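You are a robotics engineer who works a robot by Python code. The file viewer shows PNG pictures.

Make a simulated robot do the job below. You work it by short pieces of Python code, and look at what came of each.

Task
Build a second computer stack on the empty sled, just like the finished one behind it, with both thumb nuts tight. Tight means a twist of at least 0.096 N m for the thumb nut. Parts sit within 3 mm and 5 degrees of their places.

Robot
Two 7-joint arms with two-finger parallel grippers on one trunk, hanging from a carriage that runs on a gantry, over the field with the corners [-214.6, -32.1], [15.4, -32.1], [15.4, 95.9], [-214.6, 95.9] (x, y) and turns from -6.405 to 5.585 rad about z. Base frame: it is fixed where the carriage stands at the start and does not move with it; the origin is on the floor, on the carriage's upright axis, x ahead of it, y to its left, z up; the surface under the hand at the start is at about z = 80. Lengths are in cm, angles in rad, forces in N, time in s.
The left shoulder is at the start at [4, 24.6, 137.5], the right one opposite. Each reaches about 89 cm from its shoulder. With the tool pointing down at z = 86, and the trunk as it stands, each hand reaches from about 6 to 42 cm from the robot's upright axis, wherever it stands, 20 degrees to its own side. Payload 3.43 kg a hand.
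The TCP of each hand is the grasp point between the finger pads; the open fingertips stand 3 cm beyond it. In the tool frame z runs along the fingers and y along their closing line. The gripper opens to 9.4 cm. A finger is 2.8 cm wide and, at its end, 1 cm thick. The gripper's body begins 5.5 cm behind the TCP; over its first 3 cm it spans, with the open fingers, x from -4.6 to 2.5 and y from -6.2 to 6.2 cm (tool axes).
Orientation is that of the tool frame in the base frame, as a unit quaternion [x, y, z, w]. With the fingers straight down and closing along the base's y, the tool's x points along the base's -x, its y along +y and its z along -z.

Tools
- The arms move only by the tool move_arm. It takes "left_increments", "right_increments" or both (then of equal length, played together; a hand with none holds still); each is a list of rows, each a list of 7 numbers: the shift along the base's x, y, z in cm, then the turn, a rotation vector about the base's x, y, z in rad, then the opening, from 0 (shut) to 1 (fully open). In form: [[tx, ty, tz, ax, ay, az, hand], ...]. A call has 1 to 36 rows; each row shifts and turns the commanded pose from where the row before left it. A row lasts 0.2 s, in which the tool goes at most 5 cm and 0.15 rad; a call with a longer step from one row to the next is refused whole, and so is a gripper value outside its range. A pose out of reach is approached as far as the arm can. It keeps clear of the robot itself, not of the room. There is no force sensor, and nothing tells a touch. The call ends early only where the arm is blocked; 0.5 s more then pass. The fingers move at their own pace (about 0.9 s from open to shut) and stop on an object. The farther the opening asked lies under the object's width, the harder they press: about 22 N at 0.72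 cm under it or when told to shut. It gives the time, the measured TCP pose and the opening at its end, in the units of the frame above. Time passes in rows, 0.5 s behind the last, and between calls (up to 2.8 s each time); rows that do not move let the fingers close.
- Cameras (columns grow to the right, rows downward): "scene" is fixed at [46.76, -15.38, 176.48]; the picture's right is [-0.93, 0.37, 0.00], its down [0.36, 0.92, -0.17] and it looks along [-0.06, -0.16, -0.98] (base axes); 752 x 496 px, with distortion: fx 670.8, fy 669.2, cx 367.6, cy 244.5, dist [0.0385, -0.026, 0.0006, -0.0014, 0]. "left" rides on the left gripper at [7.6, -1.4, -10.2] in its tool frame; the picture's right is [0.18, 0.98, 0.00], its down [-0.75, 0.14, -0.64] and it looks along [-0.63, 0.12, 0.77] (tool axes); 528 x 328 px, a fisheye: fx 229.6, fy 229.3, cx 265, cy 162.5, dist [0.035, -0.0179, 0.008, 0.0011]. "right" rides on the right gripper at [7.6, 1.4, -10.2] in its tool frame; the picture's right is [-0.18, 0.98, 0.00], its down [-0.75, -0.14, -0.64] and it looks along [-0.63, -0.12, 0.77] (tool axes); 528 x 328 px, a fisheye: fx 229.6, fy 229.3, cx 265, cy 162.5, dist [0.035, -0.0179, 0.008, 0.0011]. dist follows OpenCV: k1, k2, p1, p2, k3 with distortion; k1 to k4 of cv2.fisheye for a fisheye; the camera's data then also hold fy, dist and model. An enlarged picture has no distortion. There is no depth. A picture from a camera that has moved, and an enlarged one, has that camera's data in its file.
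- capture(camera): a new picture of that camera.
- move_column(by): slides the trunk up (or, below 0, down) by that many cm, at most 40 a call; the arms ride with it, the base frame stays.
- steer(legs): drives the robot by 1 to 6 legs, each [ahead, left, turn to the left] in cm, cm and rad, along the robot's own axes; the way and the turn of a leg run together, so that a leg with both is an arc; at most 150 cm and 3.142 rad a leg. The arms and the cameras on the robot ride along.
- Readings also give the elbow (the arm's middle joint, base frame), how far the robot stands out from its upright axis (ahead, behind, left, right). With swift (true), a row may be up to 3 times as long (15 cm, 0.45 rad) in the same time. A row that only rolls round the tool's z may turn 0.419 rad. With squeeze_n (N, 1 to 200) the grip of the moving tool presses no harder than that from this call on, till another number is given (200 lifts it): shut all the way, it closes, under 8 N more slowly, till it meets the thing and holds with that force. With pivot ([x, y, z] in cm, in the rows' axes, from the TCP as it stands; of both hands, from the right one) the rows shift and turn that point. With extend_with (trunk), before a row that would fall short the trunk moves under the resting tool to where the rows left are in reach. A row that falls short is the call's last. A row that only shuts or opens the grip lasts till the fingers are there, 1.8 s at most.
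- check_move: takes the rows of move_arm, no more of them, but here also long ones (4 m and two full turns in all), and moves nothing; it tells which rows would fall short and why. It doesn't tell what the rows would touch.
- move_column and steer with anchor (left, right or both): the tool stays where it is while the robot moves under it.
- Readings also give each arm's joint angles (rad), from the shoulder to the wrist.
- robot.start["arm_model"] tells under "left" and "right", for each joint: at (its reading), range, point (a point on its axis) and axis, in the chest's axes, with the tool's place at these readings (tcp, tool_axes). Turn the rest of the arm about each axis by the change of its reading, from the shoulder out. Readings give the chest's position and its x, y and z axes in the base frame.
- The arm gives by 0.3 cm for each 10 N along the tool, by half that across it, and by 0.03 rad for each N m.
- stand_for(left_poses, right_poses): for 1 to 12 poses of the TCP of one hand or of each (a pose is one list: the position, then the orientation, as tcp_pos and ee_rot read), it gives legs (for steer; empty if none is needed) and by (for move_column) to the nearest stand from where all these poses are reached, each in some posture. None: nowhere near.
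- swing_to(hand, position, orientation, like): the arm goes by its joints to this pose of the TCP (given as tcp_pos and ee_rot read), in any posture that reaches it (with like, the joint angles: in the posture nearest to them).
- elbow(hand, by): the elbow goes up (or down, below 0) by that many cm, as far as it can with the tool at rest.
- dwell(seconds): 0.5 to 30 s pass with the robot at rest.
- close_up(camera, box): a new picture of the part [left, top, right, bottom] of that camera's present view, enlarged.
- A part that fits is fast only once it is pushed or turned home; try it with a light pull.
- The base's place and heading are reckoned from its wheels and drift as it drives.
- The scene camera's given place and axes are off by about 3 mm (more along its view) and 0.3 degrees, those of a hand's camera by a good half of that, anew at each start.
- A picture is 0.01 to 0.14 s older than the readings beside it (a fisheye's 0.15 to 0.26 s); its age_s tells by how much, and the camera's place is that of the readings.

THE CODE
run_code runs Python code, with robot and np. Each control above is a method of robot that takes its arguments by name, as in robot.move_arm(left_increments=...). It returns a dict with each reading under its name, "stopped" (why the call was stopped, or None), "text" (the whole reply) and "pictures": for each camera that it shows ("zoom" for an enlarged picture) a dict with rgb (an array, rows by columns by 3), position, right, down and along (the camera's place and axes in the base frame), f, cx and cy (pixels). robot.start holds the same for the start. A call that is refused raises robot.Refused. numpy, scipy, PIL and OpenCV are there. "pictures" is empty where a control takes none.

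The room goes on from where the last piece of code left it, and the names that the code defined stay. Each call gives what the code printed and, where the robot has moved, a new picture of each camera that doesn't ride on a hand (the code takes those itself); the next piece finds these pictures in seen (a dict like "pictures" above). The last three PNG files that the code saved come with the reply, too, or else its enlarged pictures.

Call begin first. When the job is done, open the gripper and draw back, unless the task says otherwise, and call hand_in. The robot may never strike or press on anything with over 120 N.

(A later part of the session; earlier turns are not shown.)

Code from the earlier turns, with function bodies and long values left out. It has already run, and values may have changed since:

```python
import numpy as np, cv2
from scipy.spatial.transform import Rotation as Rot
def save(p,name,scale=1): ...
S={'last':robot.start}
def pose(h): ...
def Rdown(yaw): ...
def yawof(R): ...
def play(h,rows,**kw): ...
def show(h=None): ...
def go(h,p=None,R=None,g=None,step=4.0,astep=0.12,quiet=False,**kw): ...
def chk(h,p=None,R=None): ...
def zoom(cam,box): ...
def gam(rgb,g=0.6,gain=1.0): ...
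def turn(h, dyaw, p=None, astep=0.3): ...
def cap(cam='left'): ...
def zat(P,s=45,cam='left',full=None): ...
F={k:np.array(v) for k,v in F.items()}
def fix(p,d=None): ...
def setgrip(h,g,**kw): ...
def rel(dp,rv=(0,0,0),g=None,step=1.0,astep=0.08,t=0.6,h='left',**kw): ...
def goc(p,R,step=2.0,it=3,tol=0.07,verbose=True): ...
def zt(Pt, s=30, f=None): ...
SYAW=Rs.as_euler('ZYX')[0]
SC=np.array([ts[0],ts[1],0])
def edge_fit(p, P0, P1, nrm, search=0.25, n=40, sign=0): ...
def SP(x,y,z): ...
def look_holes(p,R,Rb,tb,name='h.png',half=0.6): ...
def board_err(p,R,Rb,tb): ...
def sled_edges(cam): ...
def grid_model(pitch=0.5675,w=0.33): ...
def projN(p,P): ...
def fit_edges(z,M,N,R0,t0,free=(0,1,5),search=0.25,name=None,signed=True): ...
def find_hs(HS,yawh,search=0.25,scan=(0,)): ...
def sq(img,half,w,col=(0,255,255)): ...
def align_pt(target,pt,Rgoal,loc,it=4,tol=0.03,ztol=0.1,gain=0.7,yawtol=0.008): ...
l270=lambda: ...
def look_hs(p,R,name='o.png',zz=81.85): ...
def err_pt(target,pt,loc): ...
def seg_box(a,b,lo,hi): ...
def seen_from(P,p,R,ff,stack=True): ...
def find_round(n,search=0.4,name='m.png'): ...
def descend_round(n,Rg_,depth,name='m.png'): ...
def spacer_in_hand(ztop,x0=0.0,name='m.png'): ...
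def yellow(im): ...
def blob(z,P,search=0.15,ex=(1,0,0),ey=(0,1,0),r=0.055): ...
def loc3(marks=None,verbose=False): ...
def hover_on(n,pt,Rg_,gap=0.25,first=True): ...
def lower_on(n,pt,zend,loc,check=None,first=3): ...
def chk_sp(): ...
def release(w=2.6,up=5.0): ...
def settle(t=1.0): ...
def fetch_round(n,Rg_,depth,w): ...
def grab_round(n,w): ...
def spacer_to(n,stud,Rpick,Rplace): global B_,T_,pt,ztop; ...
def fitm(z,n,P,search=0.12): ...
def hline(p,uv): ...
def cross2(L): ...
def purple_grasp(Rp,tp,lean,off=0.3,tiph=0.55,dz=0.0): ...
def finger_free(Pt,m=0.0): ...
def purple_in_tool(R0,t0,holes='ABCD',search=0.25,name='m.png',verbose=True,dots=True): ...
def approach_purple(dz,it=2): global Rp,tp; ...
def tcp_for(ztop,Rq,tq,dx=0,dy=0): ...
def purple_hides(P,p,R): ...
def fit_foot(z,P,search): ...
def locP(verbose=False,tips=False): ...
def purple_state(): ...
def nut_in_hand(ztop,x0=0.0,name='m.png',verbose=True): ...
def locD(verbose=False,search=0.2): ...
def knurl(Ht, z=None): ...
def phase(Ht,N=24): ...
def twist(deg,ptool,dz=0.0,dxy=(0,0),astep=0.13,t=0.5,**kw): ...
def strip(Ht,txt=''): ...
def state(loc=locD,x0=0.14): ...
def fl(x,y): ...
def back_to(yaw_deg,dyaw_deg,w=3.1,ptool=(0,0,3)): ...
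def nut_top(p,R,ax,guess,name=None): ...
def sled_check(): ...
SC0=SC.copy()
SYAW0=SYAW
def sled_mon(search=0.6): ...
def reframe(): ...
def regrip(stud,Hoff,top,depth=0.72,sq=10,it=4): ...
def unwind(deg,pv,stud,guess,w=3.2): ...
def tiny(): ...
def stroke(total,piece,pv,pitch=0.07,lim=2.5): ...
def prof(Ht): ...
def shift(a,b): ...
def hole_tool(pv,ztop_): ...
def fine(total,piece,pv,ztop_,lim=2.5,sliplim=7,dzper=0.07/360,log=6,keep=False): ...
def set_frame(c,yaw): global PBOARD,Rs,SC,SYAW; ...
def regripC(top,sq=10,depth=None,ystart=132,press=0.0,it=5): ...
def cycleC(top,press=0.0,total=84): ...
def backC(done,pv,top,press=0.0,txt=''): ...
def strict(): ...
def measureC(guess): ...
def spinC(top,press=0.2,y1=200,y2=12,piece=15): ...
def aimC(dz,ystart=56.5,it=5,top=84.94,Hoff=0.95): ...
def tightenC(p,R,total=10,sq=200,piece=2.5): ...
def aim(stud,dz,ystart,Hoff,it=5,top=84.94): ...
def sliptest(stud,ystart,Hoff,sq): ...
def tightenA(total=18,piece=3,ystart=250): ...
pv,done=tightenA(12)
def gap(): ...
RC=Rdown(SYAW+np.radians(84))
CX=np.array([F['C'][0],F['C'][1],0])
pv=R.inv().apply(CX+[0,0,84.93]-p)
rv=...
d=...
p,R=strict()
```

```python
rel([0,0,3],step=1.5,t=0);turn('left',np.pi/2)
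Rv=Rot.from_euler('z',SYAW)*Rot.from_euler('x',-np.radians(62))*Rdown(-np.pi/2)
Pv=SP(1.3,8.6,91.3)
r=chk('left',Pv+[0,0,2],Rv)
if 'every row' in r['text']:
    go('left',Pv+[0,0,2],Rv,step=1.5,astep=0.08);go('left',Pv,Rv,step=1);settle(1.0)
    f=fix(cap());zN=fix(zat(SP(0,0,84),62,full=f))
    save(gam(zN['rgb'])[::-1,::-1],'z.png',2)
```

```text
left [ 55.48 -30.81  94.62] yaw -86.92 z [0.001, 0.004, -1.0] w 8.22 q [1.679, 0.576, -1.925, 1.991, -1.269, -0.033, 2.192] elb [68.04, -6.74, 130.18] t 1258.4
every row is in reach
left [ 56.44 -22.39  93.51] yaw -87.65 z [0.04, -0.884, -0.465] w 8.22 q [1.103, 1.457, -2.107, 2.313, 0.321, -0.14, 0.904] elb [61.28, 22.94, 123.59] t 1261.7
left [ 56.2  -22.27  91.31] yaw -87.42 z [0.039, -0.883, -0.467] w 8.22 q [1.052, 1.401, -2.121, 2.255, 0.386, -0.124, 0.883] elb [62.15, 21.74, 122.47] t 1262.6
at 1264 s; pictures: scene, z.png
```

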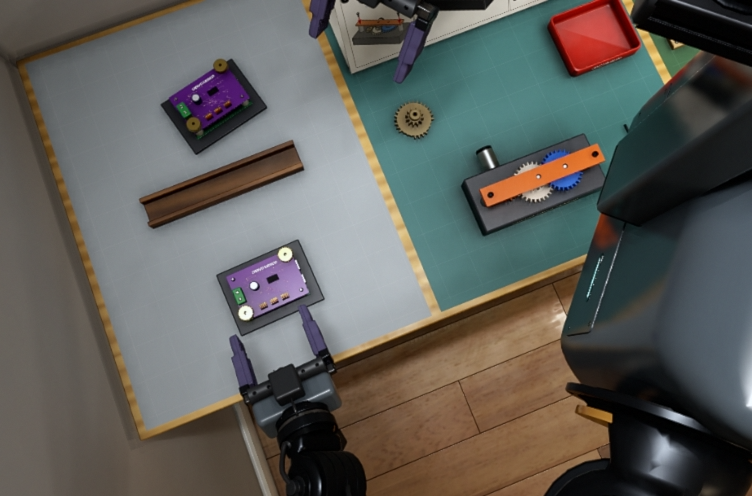

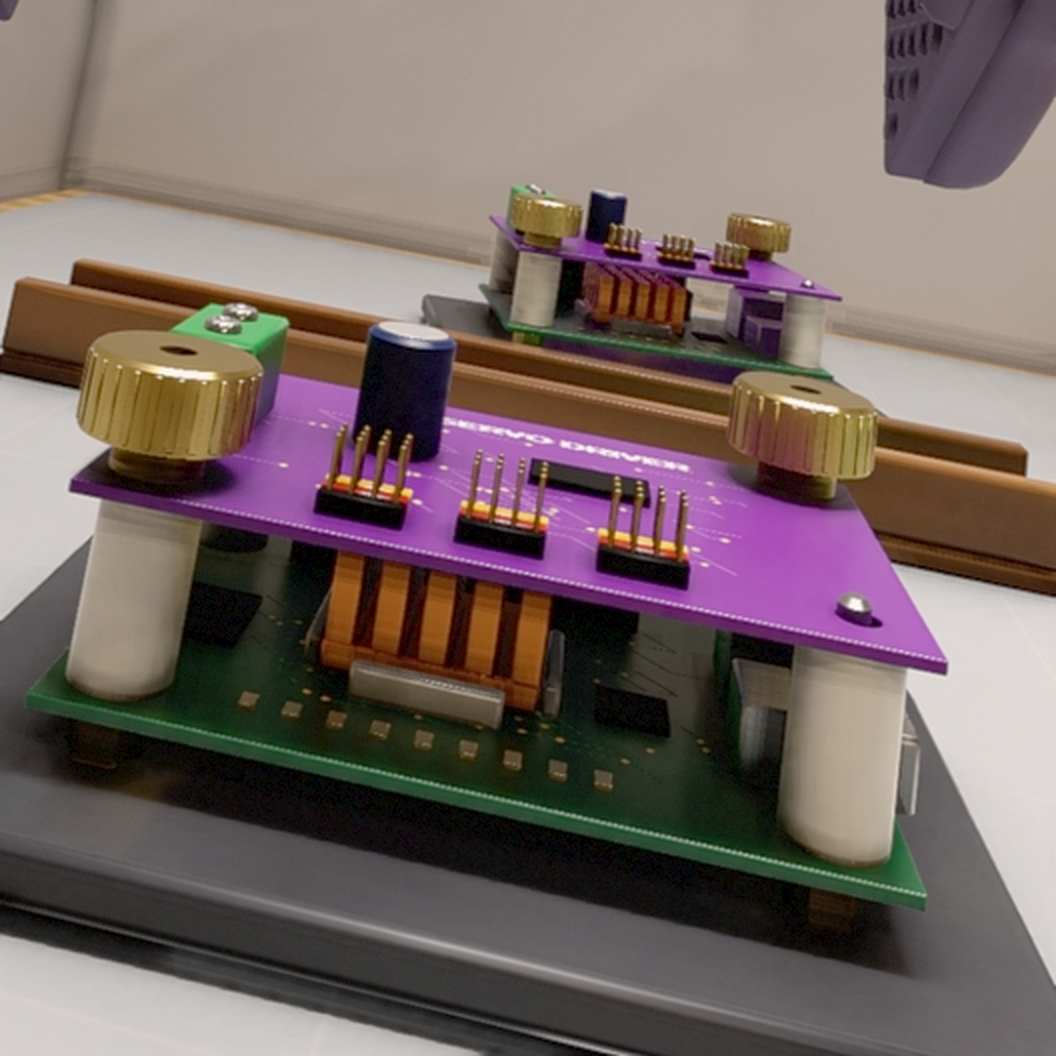

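```python
setgrip('left',1.0)
r=chk('left',[56,-16,101])
if 'every row' in r['text']: go('left',[56,-16,101],step=2)
else: go('left',[56.2,-22.3,100],step=2)
settle(2.0);show()
z=zoom('scene',[130,45,390,345]);save(z,'z.png')
```

```text
every row is in reach
left [ 56.08 -15.87 100.87] yaw -87.85 z [0.042, -0.879, -0.474] w 9.37 q [-0.789, 0.616, 0.63, 2.513, -0.953, -0.035, 0.829] elb [36.71, 28.85, 107.62] t 1269.4
left [ 56.07 -15.88 100.86] yaw -87.91 z [0.04, -0.879, -0.476] w 9.37 q [-0.789, 0.618, 0.628, 2.512, -0.953, -0.035, 0.829] elb [36.57, 28.76, 107.76] t 1271.4
right [ 33.99 -47.95 110.  ] yaw 38.88 z [0.37, 0.289, -0.883] w 9.42 q [-0.878, 2.224, 0.948, 2.372, -0.747, 0.239, 1.637] elb [-1.68, -65.44, 141.21] t 1271.4
at 1271 s; pictures: scene, z.png
```

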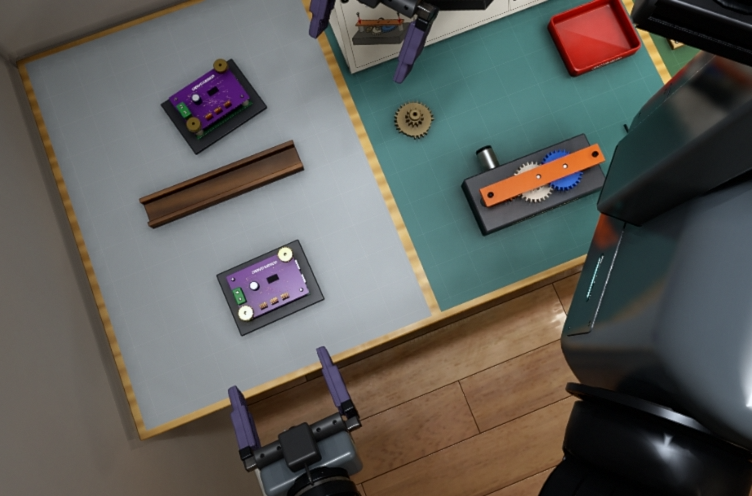

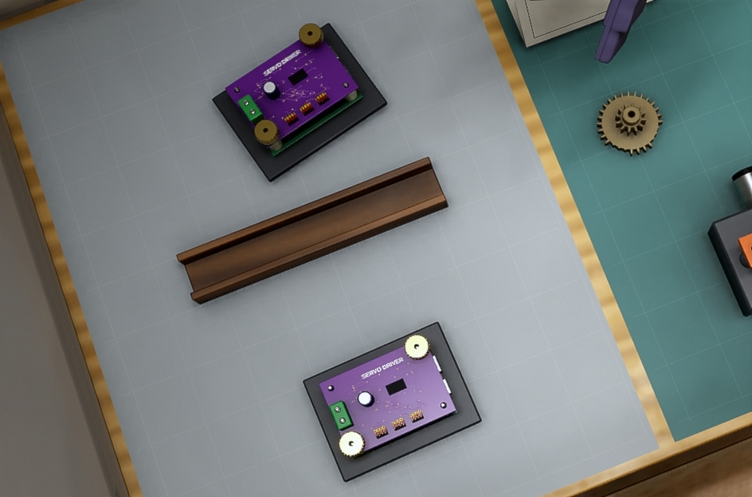

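```python
from PIL import Image
r = robot.capture(camera="scene")
Image.fromarray(r["pictures"]["scene"]["rgb"]).resize((1504,992), Image.LANCZOS).save("final_scene.png")
print(r["text"][:1500])
r2 = robot.capture(camera="left")
Image.fromarray(r2["pictures"]["left"]["rgb"]).resize((1056,656), Image.LANCZOS).save("final_left.png")
```

```text
taken
at 1271 s; pictures: final_scene.png, final_left.png
```

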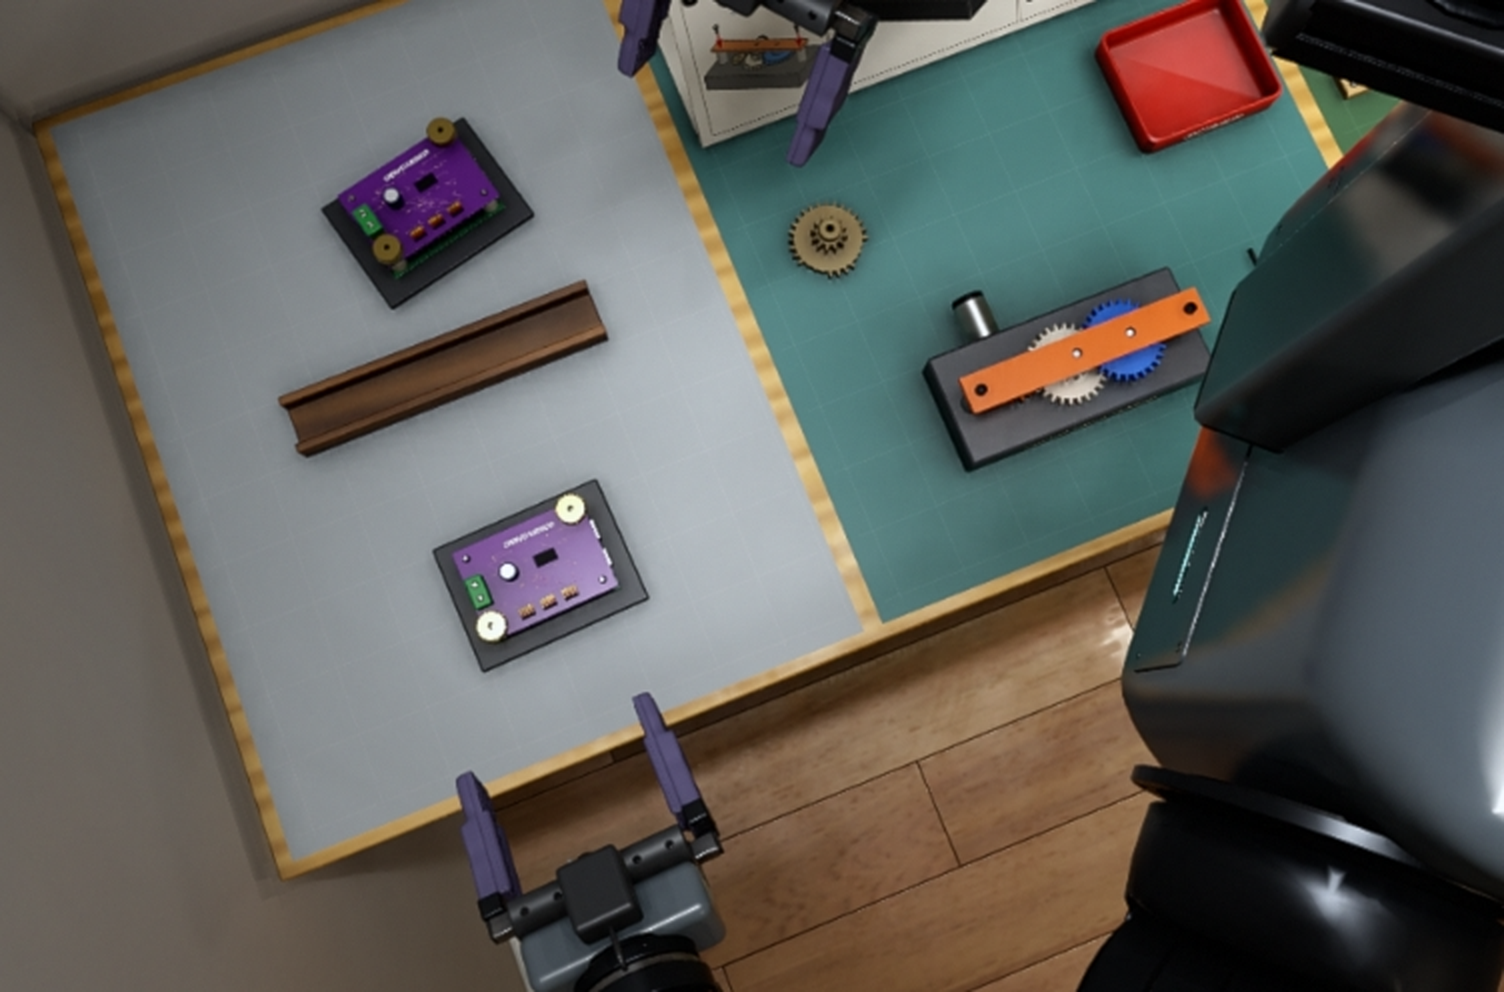

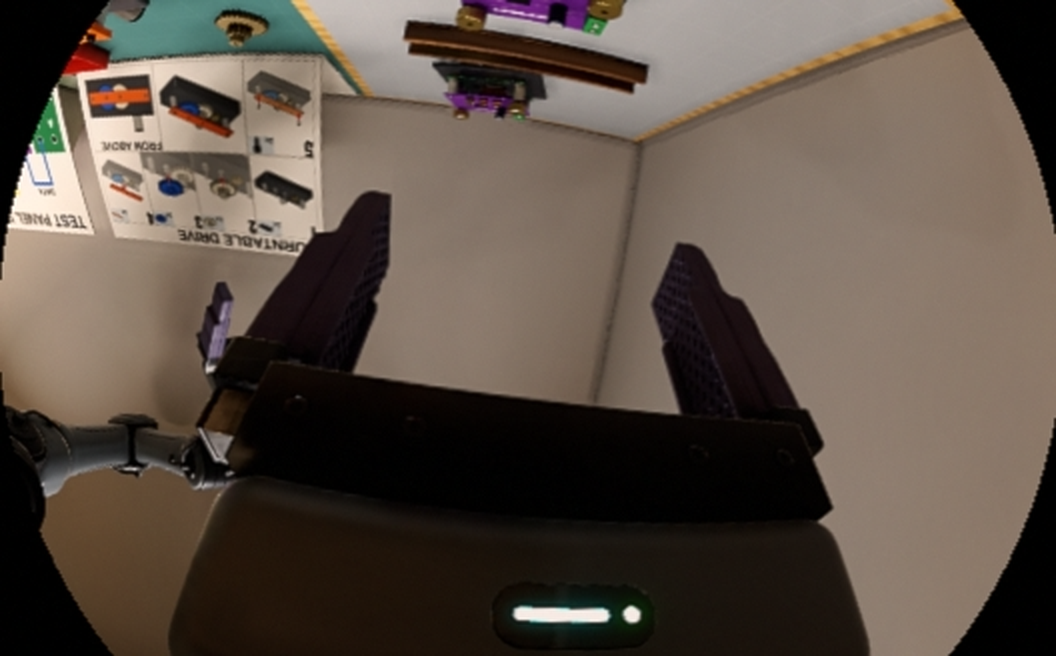

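Request:
hand_in()

```text
Handed in.
```

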